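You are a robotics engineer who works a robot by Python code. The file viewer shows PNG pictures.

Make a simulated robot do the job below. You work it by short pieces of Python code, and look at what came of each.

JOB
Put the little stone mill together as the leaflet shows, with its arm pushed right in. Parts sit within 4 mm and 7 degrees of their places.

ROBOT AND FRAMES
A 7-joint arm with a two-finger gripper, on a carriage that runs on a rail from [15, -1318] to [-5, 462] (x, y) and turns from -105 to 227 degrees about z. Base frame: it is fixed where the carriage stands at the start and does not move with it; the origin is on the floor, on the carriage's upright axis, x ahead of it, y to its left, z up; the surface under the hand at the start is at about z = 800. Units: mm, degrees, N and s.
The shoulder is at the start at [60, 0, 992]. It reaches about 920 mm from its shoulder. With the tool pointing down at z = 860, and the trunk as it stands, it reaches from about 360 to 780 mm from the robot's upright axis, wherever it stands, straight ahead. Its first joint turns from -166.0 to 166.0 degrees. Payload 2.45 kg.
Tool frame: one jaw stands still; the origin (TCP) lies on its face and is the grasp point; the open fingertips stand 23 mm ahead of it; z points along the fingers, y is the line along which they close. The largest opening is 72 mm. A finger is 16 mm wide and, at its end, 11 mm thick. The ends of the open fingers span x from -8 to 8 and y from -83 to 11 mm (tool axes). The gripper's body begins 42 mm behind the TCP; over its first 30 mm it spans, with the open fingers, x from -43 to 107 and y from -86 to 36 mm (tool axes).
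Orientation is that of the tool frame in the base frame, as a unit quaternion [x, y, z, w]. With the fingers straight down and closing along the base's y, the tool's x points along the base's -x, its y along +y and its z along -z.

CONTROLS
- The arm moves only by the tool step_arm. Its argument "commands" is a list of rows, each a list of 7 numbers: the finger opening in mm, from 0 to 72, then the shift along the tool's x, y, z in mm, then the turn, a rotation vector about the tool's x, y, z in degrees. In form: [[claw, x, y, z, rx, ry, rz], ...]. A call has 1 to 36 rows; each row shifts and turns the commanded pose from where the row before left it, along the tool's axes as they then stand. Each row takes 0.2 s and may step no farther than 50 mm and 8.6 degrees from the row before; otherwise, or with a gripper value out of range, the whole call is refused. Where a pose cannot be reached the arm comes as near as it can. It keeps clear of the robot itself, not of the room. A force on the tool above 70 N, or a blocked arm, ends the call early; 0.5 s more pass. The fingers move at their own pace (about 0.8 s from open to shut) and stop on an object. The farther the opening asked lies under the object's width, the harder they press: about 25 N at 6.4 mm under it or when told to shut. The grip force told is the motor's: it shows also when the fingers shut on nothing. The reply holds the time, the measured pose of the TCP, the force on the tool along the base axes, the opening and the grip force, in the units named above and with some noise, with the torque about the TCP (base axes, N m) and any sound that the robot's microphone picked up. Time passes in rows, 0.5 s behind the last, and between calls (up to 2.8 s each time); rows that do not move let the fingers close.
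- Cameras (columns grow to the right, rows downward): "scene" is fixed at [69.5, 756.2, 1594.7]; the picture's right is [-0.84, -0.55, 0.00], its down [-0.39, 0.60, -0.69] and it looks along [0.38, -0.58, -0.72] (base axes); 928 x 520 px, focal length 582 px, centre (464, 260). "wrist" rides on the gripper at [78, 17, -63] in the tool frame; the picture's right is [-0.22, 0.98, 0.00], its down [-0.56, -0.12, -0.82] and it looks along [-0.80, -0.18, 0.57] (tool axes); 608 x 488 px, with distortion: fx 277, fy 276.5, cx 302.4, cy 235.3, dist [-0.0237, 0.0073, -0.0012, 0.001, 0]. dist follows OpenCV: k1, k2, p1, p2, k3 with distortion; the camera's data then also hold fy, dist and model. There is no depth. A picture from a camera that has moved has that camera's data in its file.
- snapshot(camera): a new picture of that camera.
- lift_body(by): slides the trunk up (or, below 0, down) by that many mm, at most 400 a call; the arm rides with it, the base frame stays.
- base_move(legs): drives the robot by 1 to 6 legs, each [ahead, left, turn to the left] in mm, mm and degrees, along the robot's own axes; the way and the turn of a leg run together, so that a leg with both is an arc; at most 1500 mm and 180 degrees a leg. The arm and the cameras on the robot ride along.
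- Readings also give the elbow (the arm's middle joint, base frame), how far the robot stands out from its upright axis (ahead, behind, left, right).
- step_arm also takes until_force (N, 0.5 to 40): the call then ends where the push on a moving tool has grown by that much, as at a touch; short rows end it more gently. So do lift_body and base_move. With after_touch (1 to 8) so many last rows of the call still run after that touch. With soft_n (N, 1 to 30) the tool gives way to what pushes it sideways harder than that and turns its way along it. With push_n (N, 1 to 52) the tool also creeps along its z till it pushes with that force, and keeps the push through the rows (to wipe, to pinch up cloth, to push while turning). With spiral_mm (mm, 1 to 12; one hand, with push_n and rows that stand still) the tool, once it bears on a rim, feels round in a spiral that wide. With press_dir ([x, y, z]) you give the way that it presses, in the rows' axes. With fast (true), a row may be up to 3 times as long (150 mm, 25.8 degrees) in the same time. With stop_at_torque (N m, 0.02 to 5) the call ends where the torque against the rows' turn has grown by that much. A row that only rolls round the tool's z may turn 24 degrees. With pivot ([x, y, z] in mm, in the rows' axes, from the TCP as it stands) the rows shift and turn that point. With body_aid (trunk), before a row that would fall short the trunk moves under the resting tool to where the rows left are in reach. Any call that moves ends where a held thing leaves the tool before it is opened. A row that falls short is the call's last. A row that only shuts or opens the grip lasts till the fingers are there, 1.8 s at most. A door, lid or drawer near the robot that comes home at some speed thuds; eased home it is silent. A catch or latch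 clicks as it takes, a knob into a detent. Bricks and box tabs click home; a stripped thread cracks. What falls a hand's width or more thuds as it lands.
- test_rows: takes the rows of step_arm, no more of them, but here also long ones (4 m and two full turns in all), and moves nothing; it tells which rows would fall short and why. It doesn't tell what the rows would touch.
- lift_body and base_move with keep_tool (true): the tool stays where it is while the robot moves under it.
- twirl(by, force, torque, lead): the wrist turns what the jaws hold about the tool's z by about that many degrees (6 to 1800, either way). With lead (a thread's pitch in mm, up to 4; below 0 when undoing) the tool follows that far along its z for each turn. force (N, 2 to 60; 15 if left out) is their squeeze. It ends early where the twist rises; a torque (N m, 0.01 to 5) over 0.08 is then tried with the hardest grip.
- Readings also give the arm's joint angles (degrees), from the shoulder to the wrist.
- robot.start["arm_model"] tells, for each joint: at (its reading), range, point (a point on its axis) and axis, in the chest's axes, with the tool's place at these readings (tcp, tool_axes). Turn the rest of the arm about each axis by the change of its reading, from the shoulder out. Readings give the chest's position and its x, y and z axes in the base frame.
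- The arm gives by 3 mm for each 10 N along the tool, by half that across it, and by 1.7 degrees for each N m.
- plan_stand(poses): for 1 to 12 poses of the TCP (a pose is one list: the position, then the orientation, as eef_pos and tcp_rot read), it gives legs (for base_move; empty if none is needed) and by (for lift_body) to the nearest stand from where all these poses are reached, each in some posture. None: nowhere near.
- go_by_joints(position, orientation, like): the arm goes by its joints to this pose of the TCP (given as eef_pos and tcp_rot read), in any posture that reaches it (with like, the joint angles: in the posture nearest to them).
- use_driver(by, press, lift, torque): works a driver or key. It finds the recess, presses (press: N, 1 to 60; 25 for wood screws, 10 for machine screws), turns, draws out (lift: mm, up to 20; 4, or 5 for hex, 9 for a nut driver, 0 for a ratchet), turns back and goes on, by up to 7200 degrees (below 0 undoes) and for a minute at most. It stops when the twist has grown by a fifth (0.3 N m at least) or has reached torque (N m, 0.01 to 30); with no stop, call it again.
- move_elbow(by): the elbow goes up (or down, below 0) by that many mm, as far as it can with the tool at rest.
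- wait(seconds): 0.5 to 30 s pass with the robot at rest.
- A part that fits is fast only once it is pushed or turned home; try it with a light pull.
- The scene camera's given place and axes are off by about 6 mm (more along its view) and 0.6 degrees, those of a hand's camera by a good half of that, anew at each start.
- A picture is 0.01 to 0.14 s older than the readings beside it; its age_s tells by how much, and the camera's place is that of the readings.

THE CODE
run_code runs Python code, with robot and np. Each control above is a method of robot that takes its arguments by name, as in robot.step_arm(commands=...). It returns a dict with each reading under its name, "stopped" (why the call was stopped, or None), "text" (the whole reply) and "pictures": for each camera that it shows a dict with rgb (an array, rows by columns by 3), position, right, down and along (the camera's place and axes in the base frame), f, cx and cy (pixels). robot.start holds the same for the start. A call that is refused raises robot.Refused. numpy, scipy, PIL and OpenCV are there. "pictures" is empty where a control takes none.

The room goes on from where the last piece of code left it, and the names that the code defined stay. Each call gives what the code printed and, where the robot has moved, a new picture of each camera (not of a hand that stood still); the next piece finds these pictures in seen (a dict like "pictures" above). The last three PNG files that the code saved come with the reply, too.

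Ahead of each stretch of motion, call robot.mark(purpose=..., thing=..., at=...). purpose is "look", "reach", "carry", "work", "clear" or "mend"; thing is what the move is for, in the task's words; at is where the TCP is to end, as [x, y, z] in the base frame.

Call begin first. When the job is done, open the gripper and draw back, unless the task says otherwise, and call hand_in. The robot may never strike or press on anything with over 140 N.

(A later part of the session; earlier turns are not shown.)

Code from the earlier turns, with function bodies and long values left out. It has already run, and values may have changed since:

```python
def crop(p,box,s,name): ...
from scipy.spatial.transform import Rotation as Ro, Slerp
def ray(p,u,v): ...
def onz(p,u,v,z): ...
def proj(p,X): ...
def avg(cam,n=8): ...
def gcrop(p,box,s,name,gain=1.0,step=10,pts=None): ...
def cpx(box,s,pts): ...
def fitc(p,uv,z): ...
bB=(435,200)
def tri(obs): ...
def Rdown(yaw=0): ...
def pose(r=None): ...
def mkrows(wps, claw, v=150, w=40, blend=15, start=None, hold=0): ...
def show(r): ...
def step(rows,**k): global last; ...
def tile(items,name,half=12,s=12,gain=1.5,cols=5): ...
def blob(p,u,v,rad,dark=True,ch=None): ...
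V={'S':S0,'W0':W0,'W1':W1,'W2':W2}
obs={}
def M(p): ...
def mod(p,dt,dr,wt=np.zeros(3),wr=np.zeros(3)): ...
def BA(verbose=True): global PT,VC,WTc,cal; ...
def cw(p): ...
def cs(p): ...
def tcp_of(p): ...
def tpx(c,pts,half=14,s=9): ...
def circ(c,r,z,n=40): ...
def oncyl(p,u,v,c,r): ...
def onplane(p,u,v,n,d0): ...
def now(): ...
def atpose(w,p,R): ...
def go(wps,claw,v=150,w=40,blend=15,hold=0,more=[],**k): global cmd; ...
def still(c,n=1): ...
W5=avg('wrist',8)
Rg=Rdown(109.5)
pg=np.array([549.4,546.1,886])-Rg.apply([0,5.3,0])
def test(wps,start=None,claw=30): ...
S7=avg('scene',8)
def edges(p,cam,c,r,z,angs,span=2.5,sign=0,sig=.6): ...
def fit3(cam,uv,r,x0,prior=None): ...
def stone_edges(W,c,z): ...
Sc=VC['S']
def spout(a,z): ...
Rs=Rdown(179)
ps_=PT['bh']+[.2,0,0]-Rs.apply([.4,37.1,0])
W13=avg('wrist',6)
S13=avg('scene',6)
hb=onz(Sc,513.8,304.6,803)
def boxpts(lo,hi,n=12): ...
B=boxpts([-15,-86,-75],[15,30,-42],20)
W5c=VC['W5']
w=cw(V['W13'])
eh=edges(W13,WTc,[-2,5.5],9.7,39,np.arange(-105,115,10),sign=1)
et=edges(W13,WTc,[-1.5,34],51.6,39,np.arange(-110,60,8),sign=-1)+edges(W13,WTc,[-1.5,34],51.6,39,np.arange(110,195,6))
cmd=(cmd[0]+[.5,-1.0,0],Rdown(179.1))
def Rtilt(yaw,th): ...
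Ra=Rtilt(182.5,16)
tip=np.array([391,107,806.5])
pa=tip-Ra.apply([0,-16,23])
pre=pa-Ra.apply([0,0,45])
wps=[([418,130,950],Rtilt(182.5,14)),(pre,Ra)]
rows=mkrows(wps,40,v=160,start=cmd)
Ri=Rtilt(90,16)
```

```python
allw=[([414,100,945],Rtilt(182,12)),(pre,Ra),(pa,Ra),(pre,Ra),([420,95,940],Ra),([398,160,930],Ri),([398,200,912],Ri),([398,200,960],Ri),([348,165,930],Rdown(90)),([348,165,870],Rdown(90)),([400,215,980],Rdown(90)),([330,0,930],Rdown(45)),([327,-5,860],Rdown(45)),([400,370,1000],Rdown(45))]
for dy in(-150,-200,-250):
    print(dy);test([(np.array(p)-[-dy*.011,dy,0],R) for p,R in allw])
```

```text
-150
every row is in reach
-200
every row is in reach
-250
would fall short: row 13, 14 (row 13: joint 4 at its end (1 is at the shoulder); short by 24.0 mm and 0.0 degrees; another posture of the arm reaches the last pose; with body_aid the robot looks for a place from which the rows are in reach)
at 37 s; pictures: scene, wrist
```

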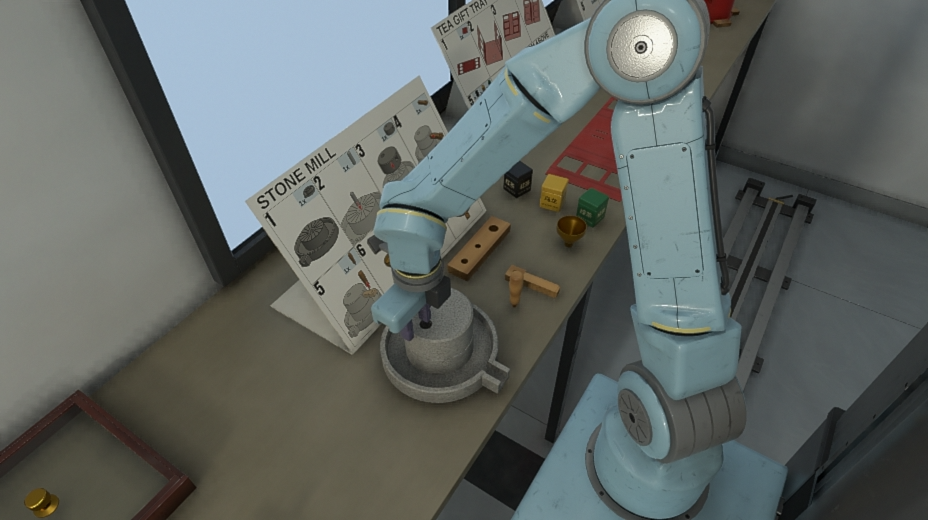

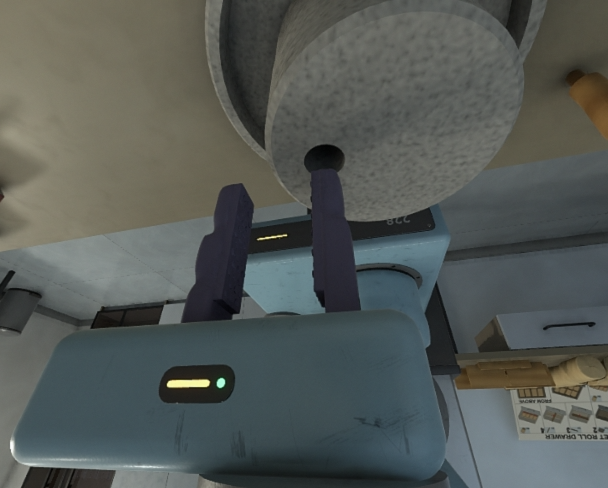

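```python
robot.mark(purpose='reach',thing="mill's arm",at=[float(x) for x in pa])
last=robot.base_move(legs=[[1.0,-190,0]]);show(last);print(last['robot x, y, heading'],last['chest position'])
W14=avg('wrist',6);print(tcp_of(W14)[0]);cmd=now();c14=cmd;V['W14']=atpose(W14,*cmd)
wps=[([418,100,915],Rtilt(182.3,14)),(pre,Ra)]
t=robot.test_rows(commands=mkrows(wps,44,v=100,w=25,start=cmd))['text'];print(t)
if last['stopped'] is None and t.startswith('every'):
    go(wps,44,v=100,w=25,blend=8,hold=1)
    W15=avg('wrist',8);S15=avg('scene',6);print(tcp_of(W15)[0]-cmd[0]);V['W15']=atpose(W15,*cmd);c15=cmd
    gcrop(W14,(100,0,608,310),2.6,'a.png',1.5,20)
    gcrop(W15,(100,60,608,320),2.8,'b.png',1.5,20)
```

```text
pos [413.8 169.2 947. ] ypr [179.2    0.23   0.11] F [-0.9, -0.4, -0.7] M [0.01, 0.0, -0.01] open 29.6 grip 0.0 stop None
  joints [37.7, 21.4, 50.2, 130.5, -38.7, 44.7, -158.2] []
[-2.7, 139.3, 0.2] [-1.3, 141.2, 990.2]
[415.3  167.42 948.91]
every row is in reach
pos [410.3  92.2 870.9] ypr [-177.44  -15.98   -0.13] F [-0.9, 0.4, 0.3] M [0.0, -0.01, -0.01] open 43.5 grip 0.2 stop None
  joints [45.1, 40.7, 50.3, 125.7, -55.9, 60.1, -164.2] ["joints allow a turn about the tool's z of: [360.0, -10.0]"]
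  meas-cmd [-0.12  0.37 -0.97] [ 0.12 -0.01  0.03]
[-0.93 -1.05  0.64]
at 41 s; pictures: scene, wrist, a.png, b.png
```

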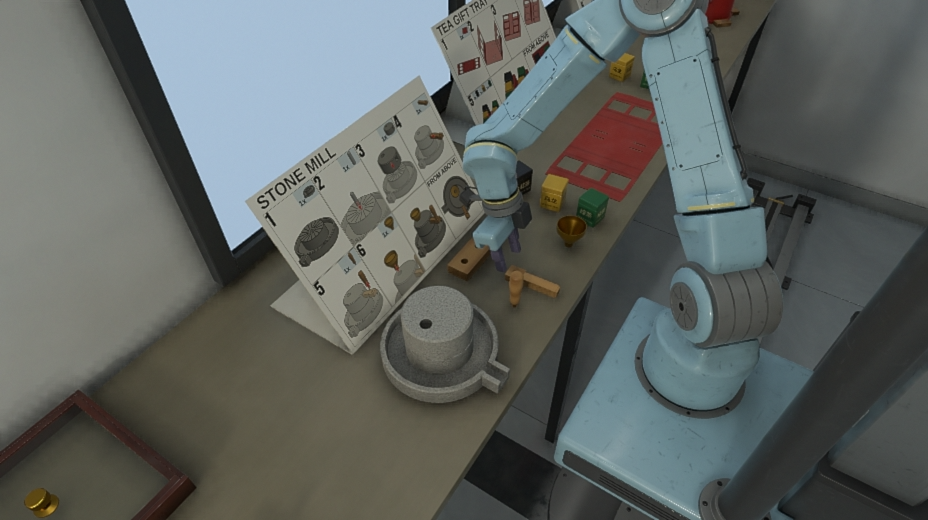

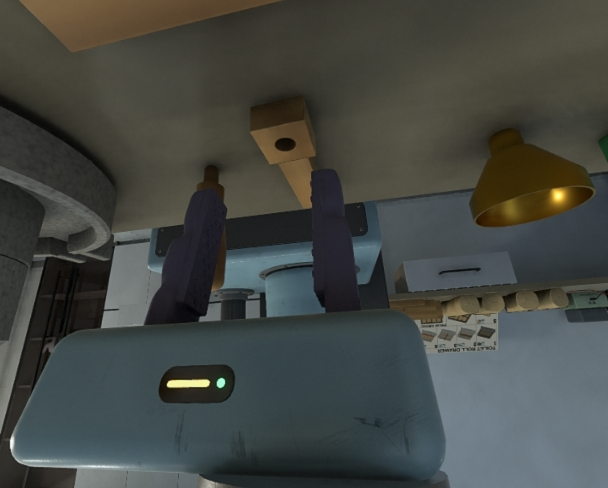

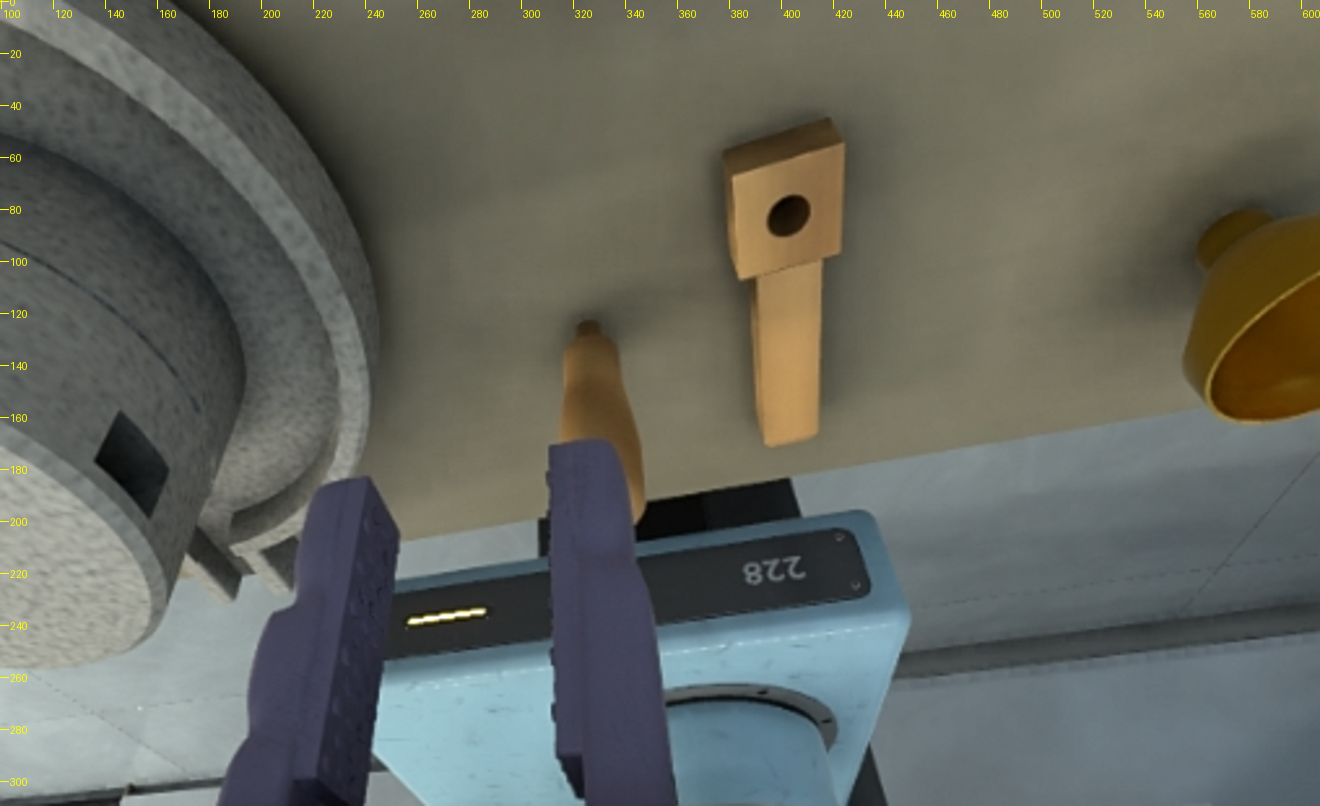

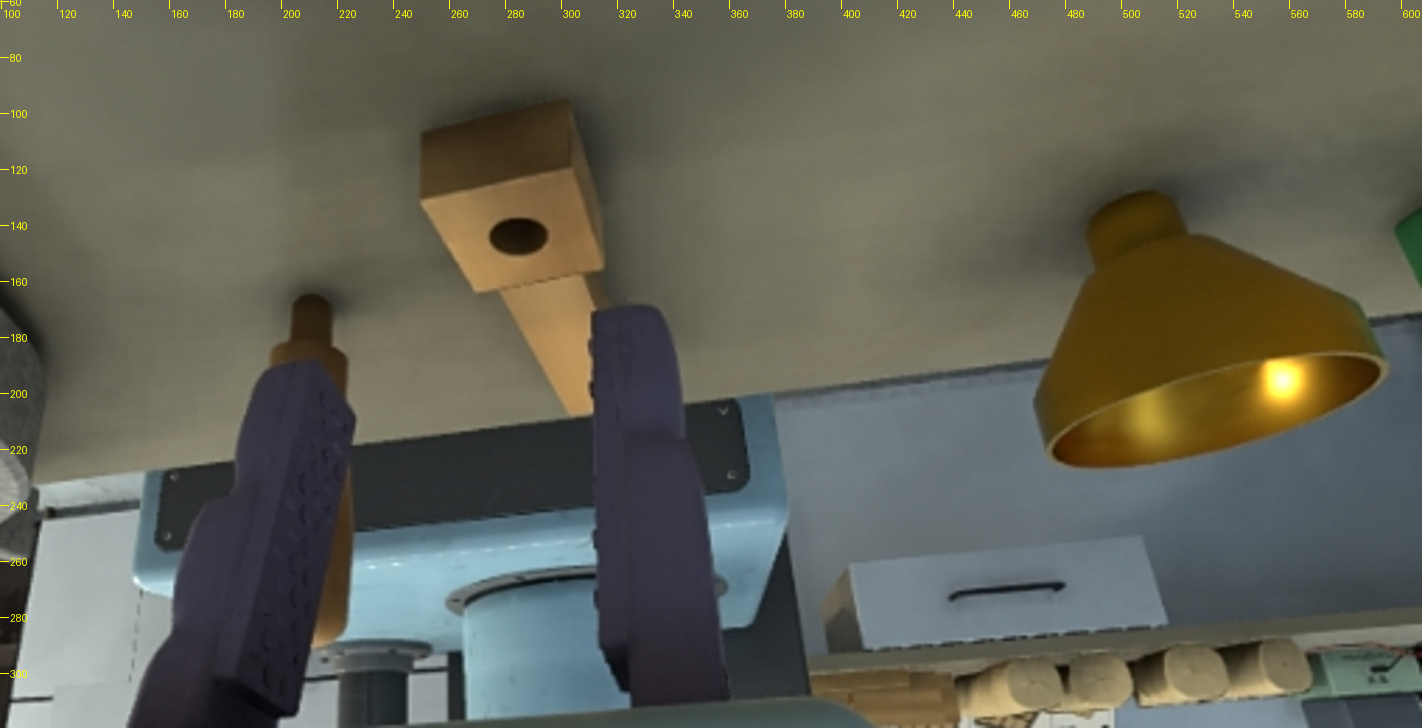

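```python
A=lambda x,y:cpx((100,0),2.6,[(x,y)])[0]
Bq=lambda x,y:cpx((100,60),2.8,[(x,y)])[0]
Sq=lambda x,y:cpx(bB,8,[(x,y)])[0]
obs['a1']={'W14':A(732,176),'W15':Bq(420,200),'S':Sq(560,598),'W5':(34.3,144)}
obs['a2']={'W14':A(845,142),'W15':Bq(571,167),'S':Sq(618,517),'W5':(7.8,153)}
obs['a3']={'W14':A(841,252),'W15':Bq(604,268)}
obs['a4']={'W14':A(739,281),'W15':Bq(476,293)}
obs['ah']={'W14':blob(W14,403,82.5,11),'W15':blob(W15,284.7,143.7,12)}
obs['b1']={'W14':A(724,151),'W15':Bq(421,132),'W5':(45.8,131.5)}
obs['b2']={'W14':A(830,117),'W15':Bq(568,97)}
tile([(V[v],*uv,n+v) for n in('a1','a2','a3','a4','ah','b1','b2') for v,uv in obs[n].items()],'a.png',half=10,s=12,cols=6)
BA()
w=VC['W14']
for pt in[(757,277),(822,259),(763,438),(818,424),(766,447),(817,434)]:print(onz(w,*A(*pt),PT['ah'][2]+1.5))
for pt in[(120,410),(168,468),(150,518),(94,460)]:print(oncyl(w,*A(*pt),PT['bh'],54.7))
gcrop(W14,(370,90,435,180),12,'b.png',1.5,10)
```

```text
cost 28.045581802307847 cal [-0.34 -2.38 -4.46 -0.02 -0.43  0.17 -3.77 -1.25 -8.23  0.16 -0.08 -0.19
 -0.46  0.69  0.02] sd [2.49 2.4  1.3  0.13 0.14 0.13 0.25 0.46 0.49 0.1  0.09 0.07 0.12 0.15
 0.48]
W0 [-0.13  0.06  0.06 -0.    0.03  0.02]
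W1 [ 0.13  0.03  0.03 -0.03 -0.02 -0.04]
W2 [-0.44  0.79  0.31  0.03 -0.01 -0.11]
W3 [ 0.41 -0.44  0.14 -0.05 -0.03  0.04]
W5 [ 0.12 -0.11 -0.49  0.04  0.03  0.11]
W7 [-0.16 -0.18 -0.11 -0.02  0.01  0.01]
W13 [ 0. -0. -0. -0. -0. -0.]
W14 [ 0.02 -0.08  0.15 -0.02  0.    0.  ]
W15 [ 0.04  0.12 -0.16  0.01 -0.02 -0.01]
pin [389.93 489.   842.66] [0.75 0.4  1.12] {'S': 0.2, 'W2': 0.3, 'W3': 0.2}
bh [411.16 320.07 863.24] [0.41 0.38 0.7 ] {'S': 0.2, 'W2': 0.2, 'W3': 0.2, 'W5': 0.1}
fh [548.5  546.83 848.25] [0.41 0.42 0.72] {'S': 0.1, 'W2': 0.1, 'W1': 0.2, 'W3': 0.0, 'W7': 0.1}
r1 [482.7  137.36 821.3 ] [0.52 0.57 0.82] {'S': 0.0, 'W1': 0.2, 'W2': 0.2, 'W5': 0.1}
r2 [483.07  90.11 821.3 ] [0.57 0.65 0.83] {'S': 0.1, 'W1': 0.0, 'W5': 0.1}
r3 [483.42  31.89 821.32] [0.62 0.77 0.84] {'S': 0.3, 'W1': 0.1, 'W5': 0.2}
l1 [528.93 400.28 805.9 ] [0.46 0.37 0.77] {'S': 0.3, 'W1': 0.2, 'W2': 0.3, 'W5': 0.2}
l2 [532.15 -20.41 806.02] [0.66 0.7  0.79] {'S': 0.1, 'W1': 0.2, 'W0': 0.1, 'W5': 0.2}
l3 [ 681.51  -18.83 1065.29] [1.27 0.7  0.91] {'S': 0.2, 'W0': 0.1}
l4 [ 678.45  401.52 1065.51] [0.96 0.59 0.89] {'S': 0.2, 'W1': 0.4}
a1 [405.27 120.68 815.78] [0.37 0.37 0.65] {'W14': 0.1, 'W15': 0.1, 'S': 0.3, 'W5': 0.0}
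a2 [407.23  93.08 816.03] [0.4  0.41 0.65] {'W14': 0.1, 'W15': 0.1, 'S': 0.6, 'W5': 0.1}
a3 [378.36  91.11 816.6 ] [0.6  0.43 0.77] {'W14': 0.1, 'W15': 0.1}
a4 [375.68 118.89 816.13] [0.58 0.39 0.78] {'W14': 0.1, 'W15': 0.1}
ah [391.7  105.75 816.16] [0.52 0.4  0.75] {'W14': 0.0, 'W15': 0.0}
b1 [405.33 120.58 800.44] [0.37 0.38 0.68] {'W14': 0.5, 'W15': 0.1, 'W5': 0.2}
b2 [406.87  92.84 800.02] [0.51 0.42 0.8 ] {'W14': 0.2, 'W15': 0.1}
[376.77 114.17 817.66]
[378.14  96.48 817.66]
[314.85 110.85 817.66]
[317.02  92.42 817.66]
[310.31 109.68 817.66]
[312.44  92.37 817.66]
(array([419.55, 266.01, 884.72]), np.float64(278.8210712492695))
(array([401.65, 266.2 , 884.95]), np.float64(259.99095713176195))
(array([400.78, 266.36, 900.74]), np.float64(259.0678929421097))
(array([419.65, 266.03, 901.17]), np.float64(278.9331459524784))
at 41 s; pictures: a.png, b.png
```

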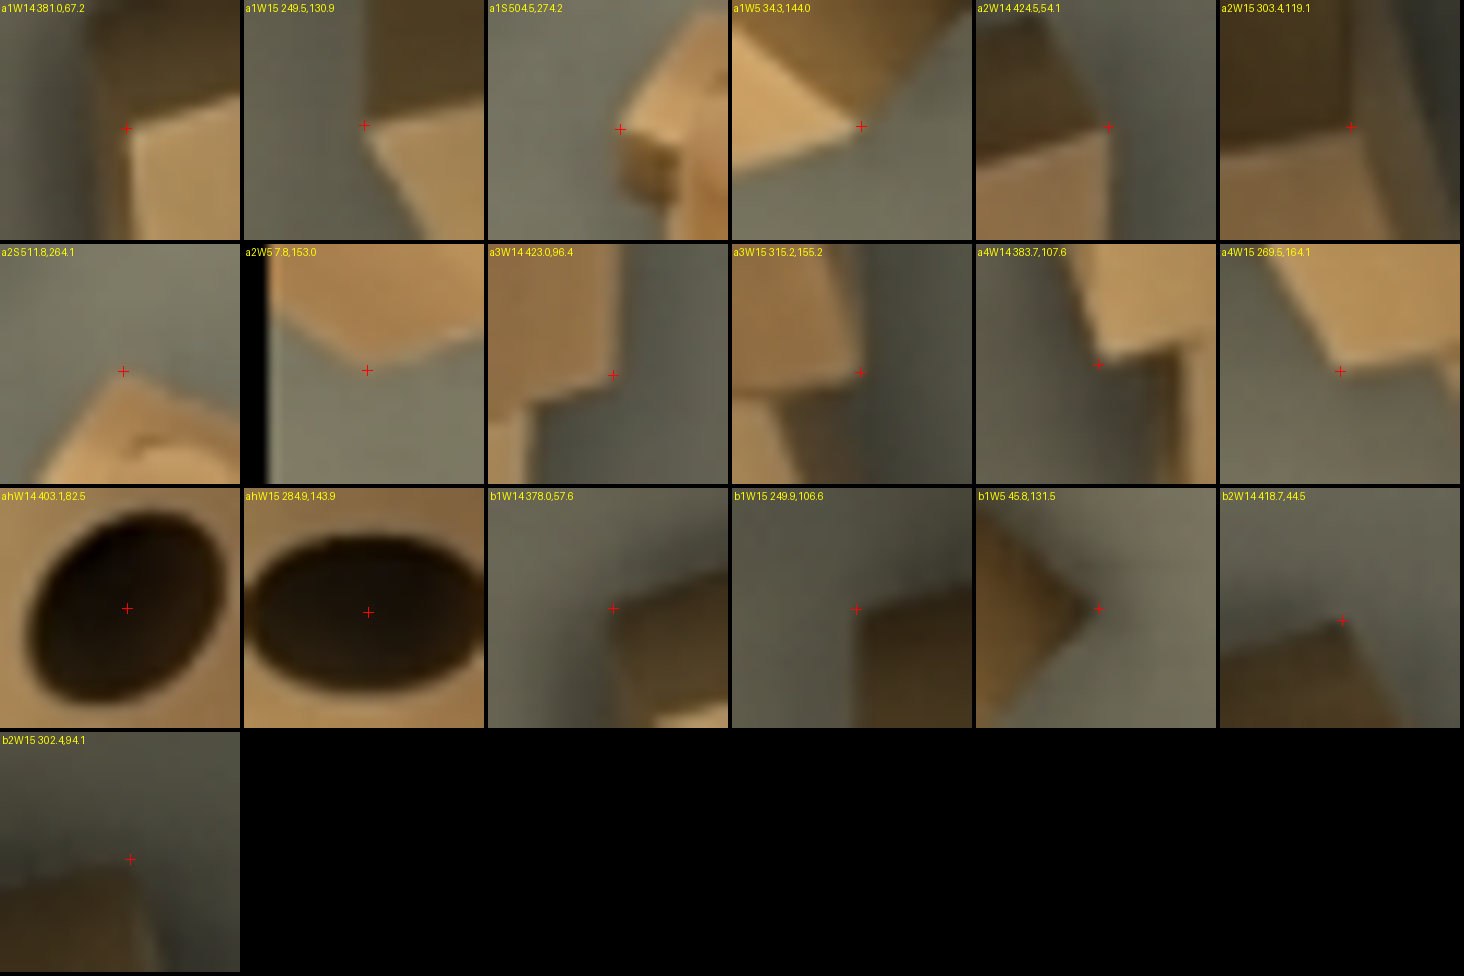

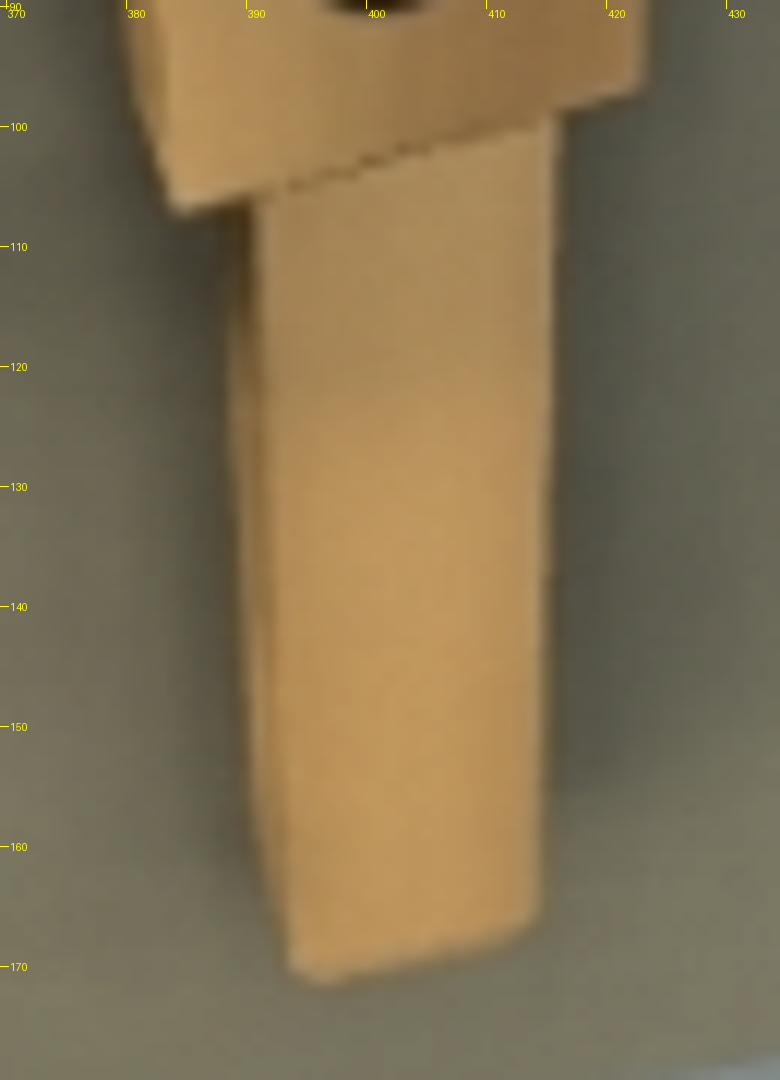

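```python
Ra=Rtilt(183.5,16)
tip=np.array([391.7,105.75,805]);pa=tip-Ra.apply([0,-14.2,23])
wps=[(pa+Ra.apply([0,1.5,-20]),Ra),(pa+Ra.apply([0,1.2,-3]),Ra),(pa,Ra)]
t=robot.test_rows(commands=mkrows(wps,38,v=45,start=cmd))['text'];print(t)
if t.startswith('every'):
    go(wps,38,v=45,blend=2,more=still(31)+still(0,3))
    W16=avg('wrist',8);S16=avg('scene',6);c16=cmd
    gcrop(W16,(200,130,380,290),6,'a.png',1.6,10)
    gcrop(S16,(440,190,600,320),6,'b.png',1.4,10)
```

```text
every row is in reach
pos [398.5  91.1 826.5] ypr [-176.63  -16.09   -0.13] F [-0.1, -0.6, 0.2] M [-0.01, 0.02, 0.0] open 27.2 grip 25.0 stop None
  joints [42.1, 45.0, 45.4, 128.5, -60.8, 53.2, -157.3] ['mean force: [-0.1, -0.22, 0.08]', "joints allow a turn about the tool's z of: [360.0, -20.0]"]
  meas-cmd [-0.39 -0.86 -0.61] [ 0.12  0.1  -0.16]
at 45 s; pictures: scene, wrist, a.png, b.png
```

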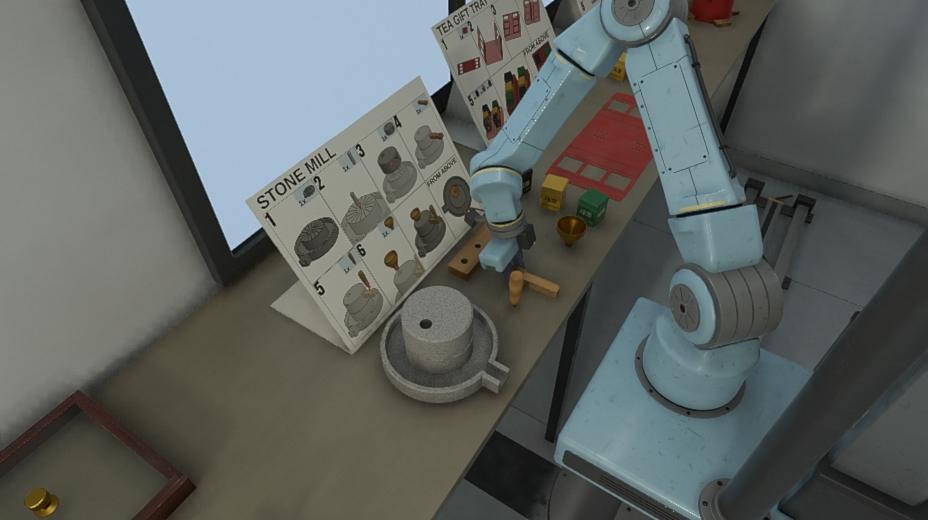

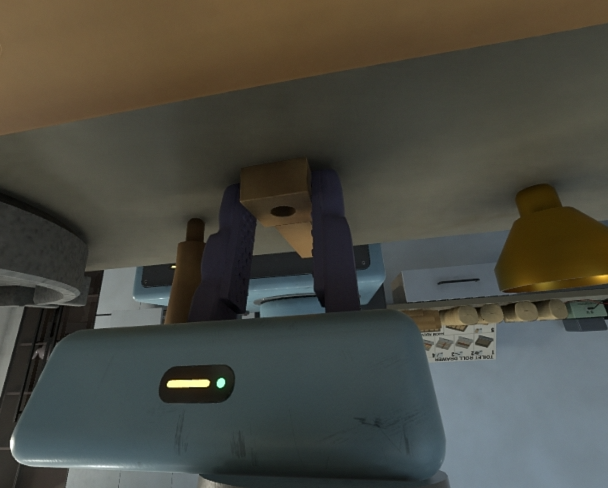

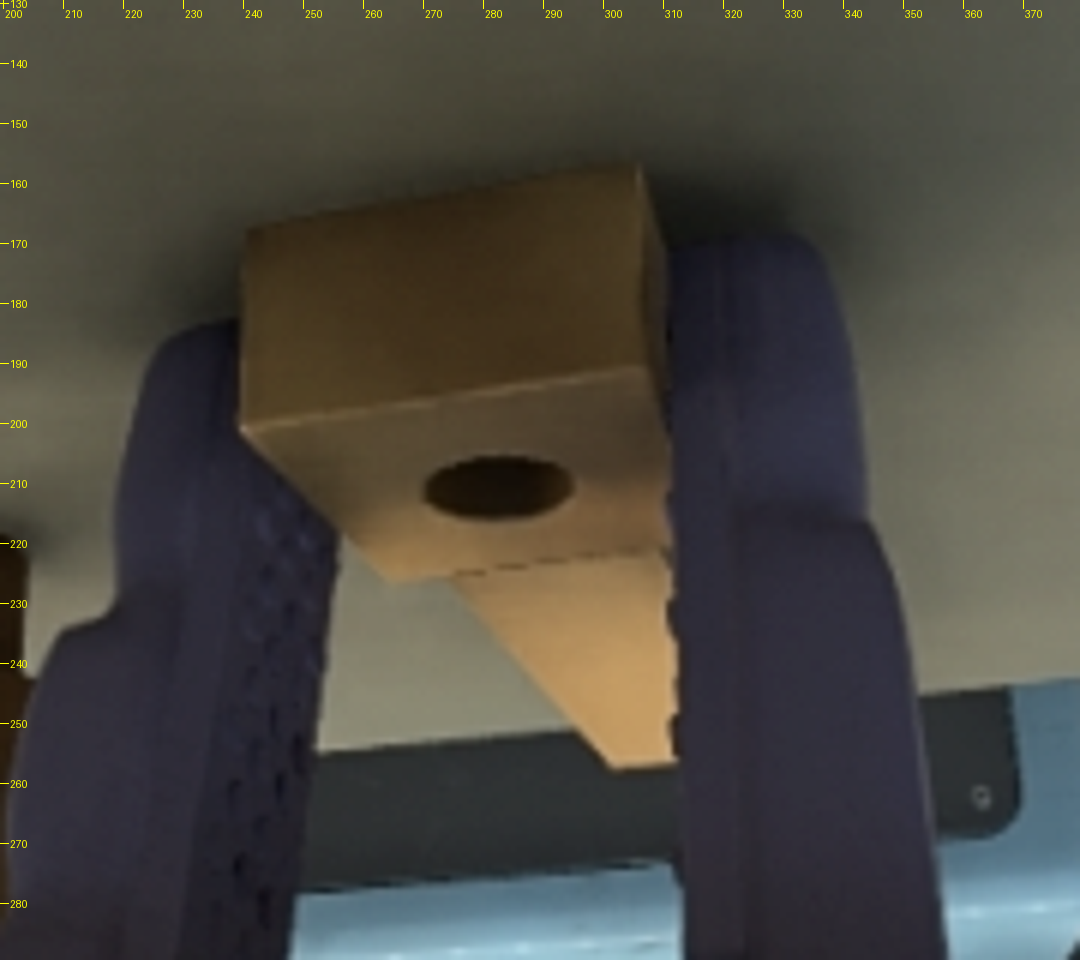

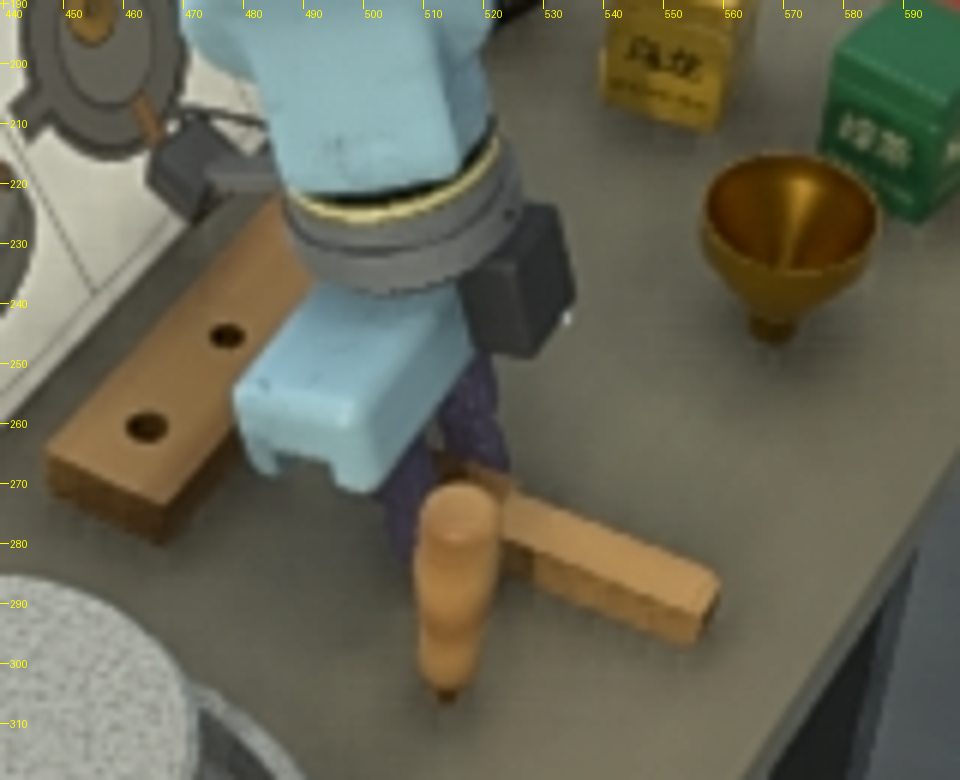

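```python
Cq=lambda x,y:cpx((200,130),6,[(x,y)])[0]
w=cw(atpose(W16,*cmd))
print([proj(w,PT[n])[0]-uv for n,uv in dict(a1=Cq(240,428),a2=Cq(643,366),a4=Cq(390,582),ah=Cq(499,488),b1=Cq(246,230),b2=Cq(638,161)).items()])
arm_t=Ra.inv().apply(np.array([391.7,105.6,808.2])-cmd[0]);print(arm_t)
bc=PT['bh'];ang=89.2;ax=np.array([np.cos(np.radians(ang)),np.sin(np.radians(ang)),0])
Ri=Rtilt(ang,16)
def armpose(d,z=893.0): return (np.array([bc[0],bc[1],z])-ax*d-Ri.apply(arm_t),Ri)
robot.mark(purpose='carry',thing="mill's arm into the stone's socket",at=[float(x) for x in armpose(108)[0]])
wps=[(pa+[14,0,102],Ra),armpose(160,908),armpose(144)]
t=robot.test_rows(commands=mkrows(wps,0,v=110,w=35,start=cmd))['text'];print(t)
if t.startswith('every'):
    go(wps,0,v=110,w=35,blend=7,hold=1)
    W17=avg('wrist',8);S17=avg('scene',6);c17=cmd;print(tcp_of(W17)[0]-cmd[0])
    w=cw(atpose(W17,*cmd));sock=np.array([(419.6,266.0,884.8),(401.2,266.3,884.8),(401.2,266.3,901),(419.6,266,901)])
    gcrop(W17,(200,140,400,315),6,'a.png',1.8,10,proj(w,sock))
    gcrop(S17,(400,200,560,340),6,'b.png',1.4,10)
```

```text
[array([-1.13, -0.24]), array([-1.15, -0.09]), array([-1.17,  0.19]), array([-0.66,  0.02]), array([-1.15, -0.03]), array([-1.98, -0.68])]
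[ -0.89 -14.05  19.93]
every row is in reach
pos [396.1 168.5 911.1] ypr [ 89.13 -16.02   0.37] F [0.6, 0.1, -0.9] M [0.0, 0.03, 0.0] open 27.2 grip 25.1 stop None
  joints [42.3, 25.3, 46.5, 136.4, -12.4, 29.2, -90.6] ["joints allow a turn about the tool's z of: [360.0, -130.0]"]
  meas-cmd [ 1.09 -1.43 -0.81] [0.02 0.35 0.03]
[-0.71 -0.32 -0.1 ]
at 50 s; pictures: scene, wrist, a.png, b.png
```

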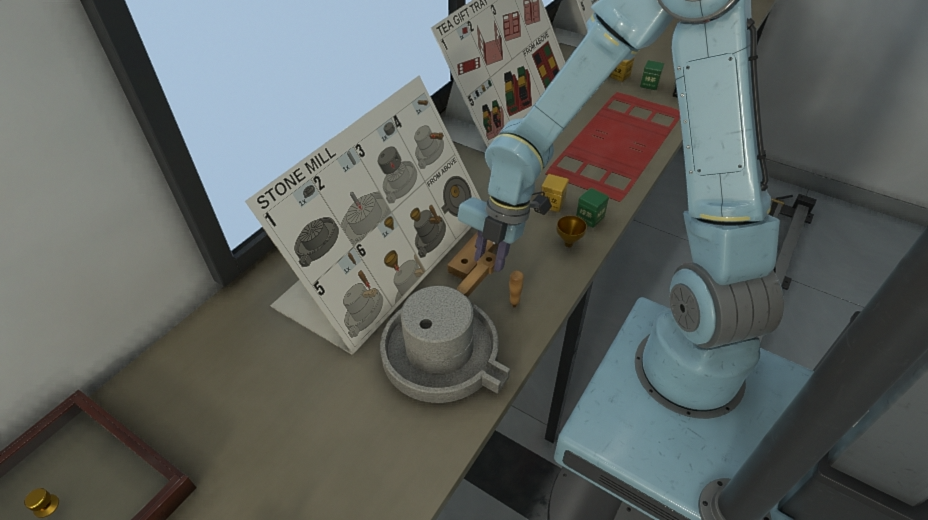

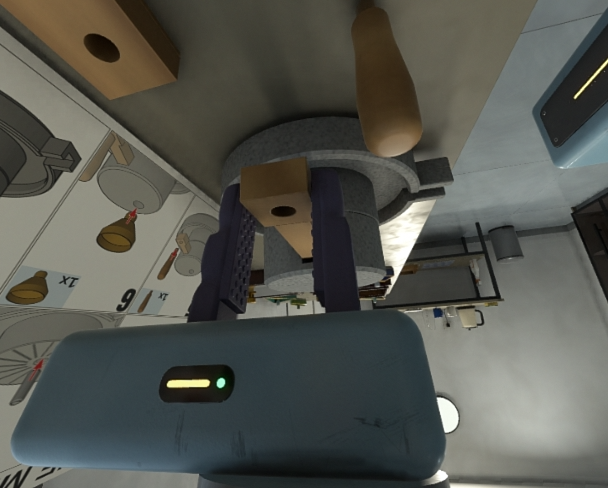

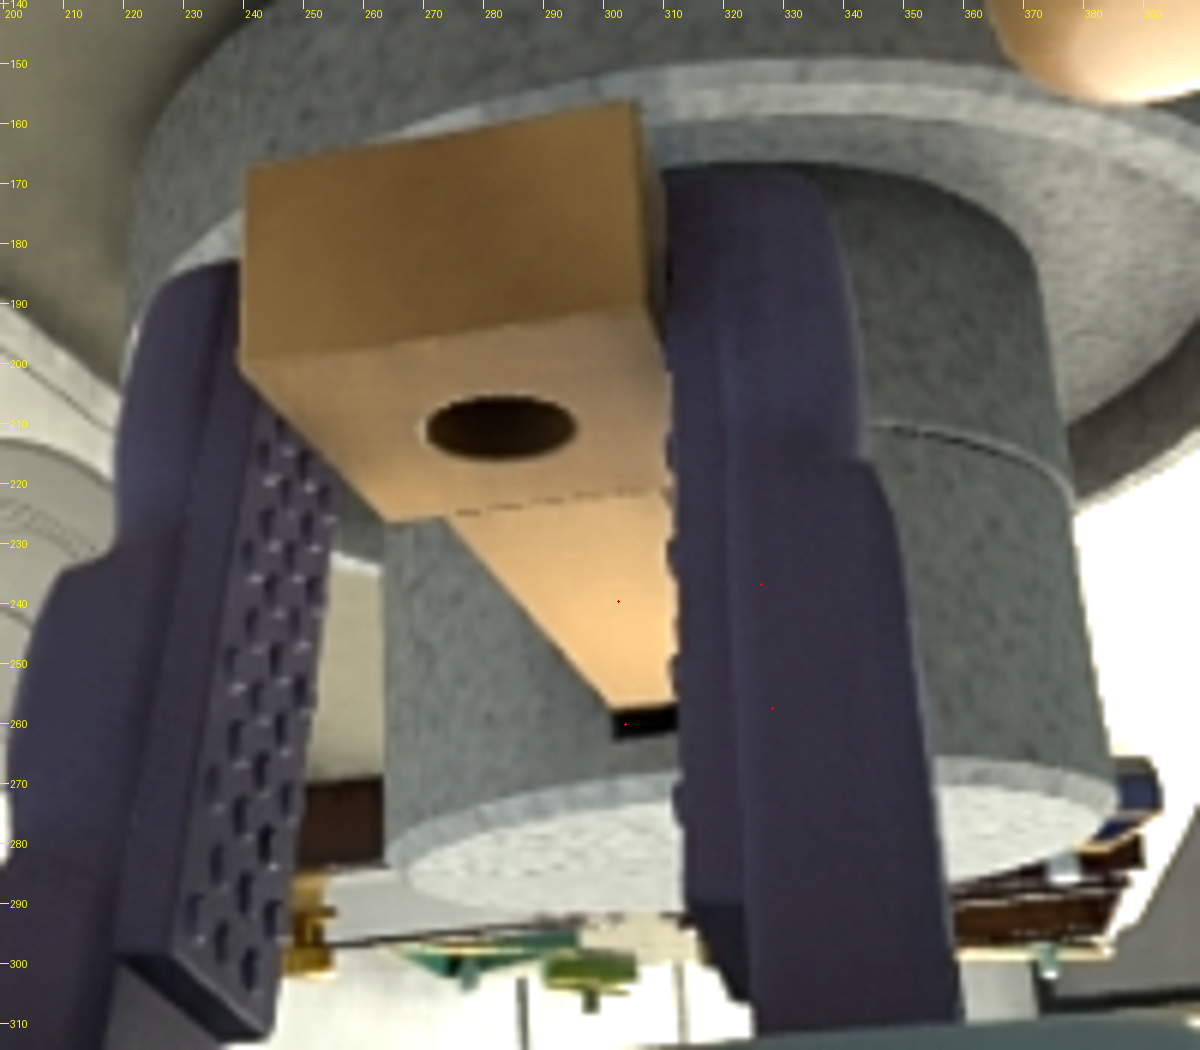

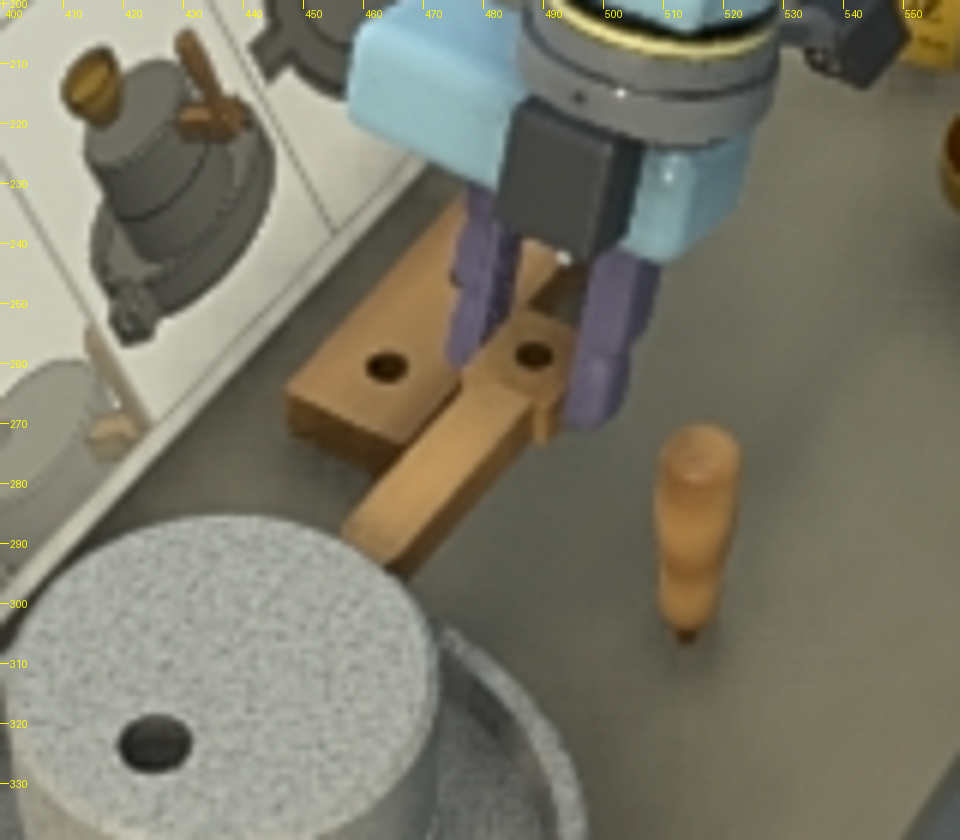

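```python
w=cw(atpose(W17,*cmd))
print('socket corner',oncyl(w,*Cq(612,741),bc,54.7))
for pt in[(447,519),(530,615),(590,684),(610,709),(240,368),(385,523)]:print(onz(w,*Cq(*pt),900.9))
hh=blob(W17,283,210.6,15);hs=blob(S17,488.5,258.7,5);print('hole',tri([(w,*hh),(VC['S'],*hs)]),cmd[0]+cmd[1].apply(arm_t))
print('r1',proj(w,PT['r1']),blob(W17,101,47,22))
fh2=blob(S17,425.4,323.6,9);print('feed hole',onz(VC['S'],*fh2,909.5))
def armbox(c,ax):
    sd=np.cross([0,0,1],ax);T=np.stack([ax,sd,[0,0,1]],1)
    return np.vstack([boxpts([-14,-14,-7.8],[14,14,7.8],6),boxpts([14,-9,-7.8],[82,9,7.8],10)])@T.T+c
gcrop(W17,(250,195,400,300),9,'a.png',1.8,10,proj(w,np.vstack([sock,circ(bc,51.6,909.5,90),circ(bc,54.7,906.5,90),circ(bc,54.7,863.2,90),armbox(cmd[0]+cmd[1].apply(arm_t),ax)])))
gcrop(S17,(395,245,505,345),11,'b.png',1.4,10,proj(VC['S'],np.vstack([circ(bc,51.6,909.5,90),armbox(cmd[0]+cmd[1].apply(arm_t),ax)])))
gcrop(W14,(0,40,250,270),5,'c.png',1.5,10,proj(VC['W14'],np.vstack([sock,circ(bc,51.6,909.5,90),circ(bc,54.7,906.5,90),circ(bc,54.7,863.2,90),circ(bc,94.5,834,120)])))
```

```text
socket corner (array([421.08, 266.28, 895.1 ]), np.float64(280.4559228936544))
[414.42 180.34 900.9 ]
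[414.24 203.09 900.9 ]
[414.04 224.71 900.9 ]
[414.13 233.99 900.9 ]
[419.07 153.67 900.9 ]
[419.09 179.42 900.9 ]
hole (array([408.29, 174.95, 901.49]), [array([ 0.5, -0.3]), array([-0.1, -0.1])]) [409.15 176.08 893.  ]
r1 [[101.86  45.02]] (np.float64(101.36023204705579), np.float64(47.479235343545994))
feed hole [413.05 347.21 909.5 ]
at 50 s; pictures: a.png, b.png, c.png
```

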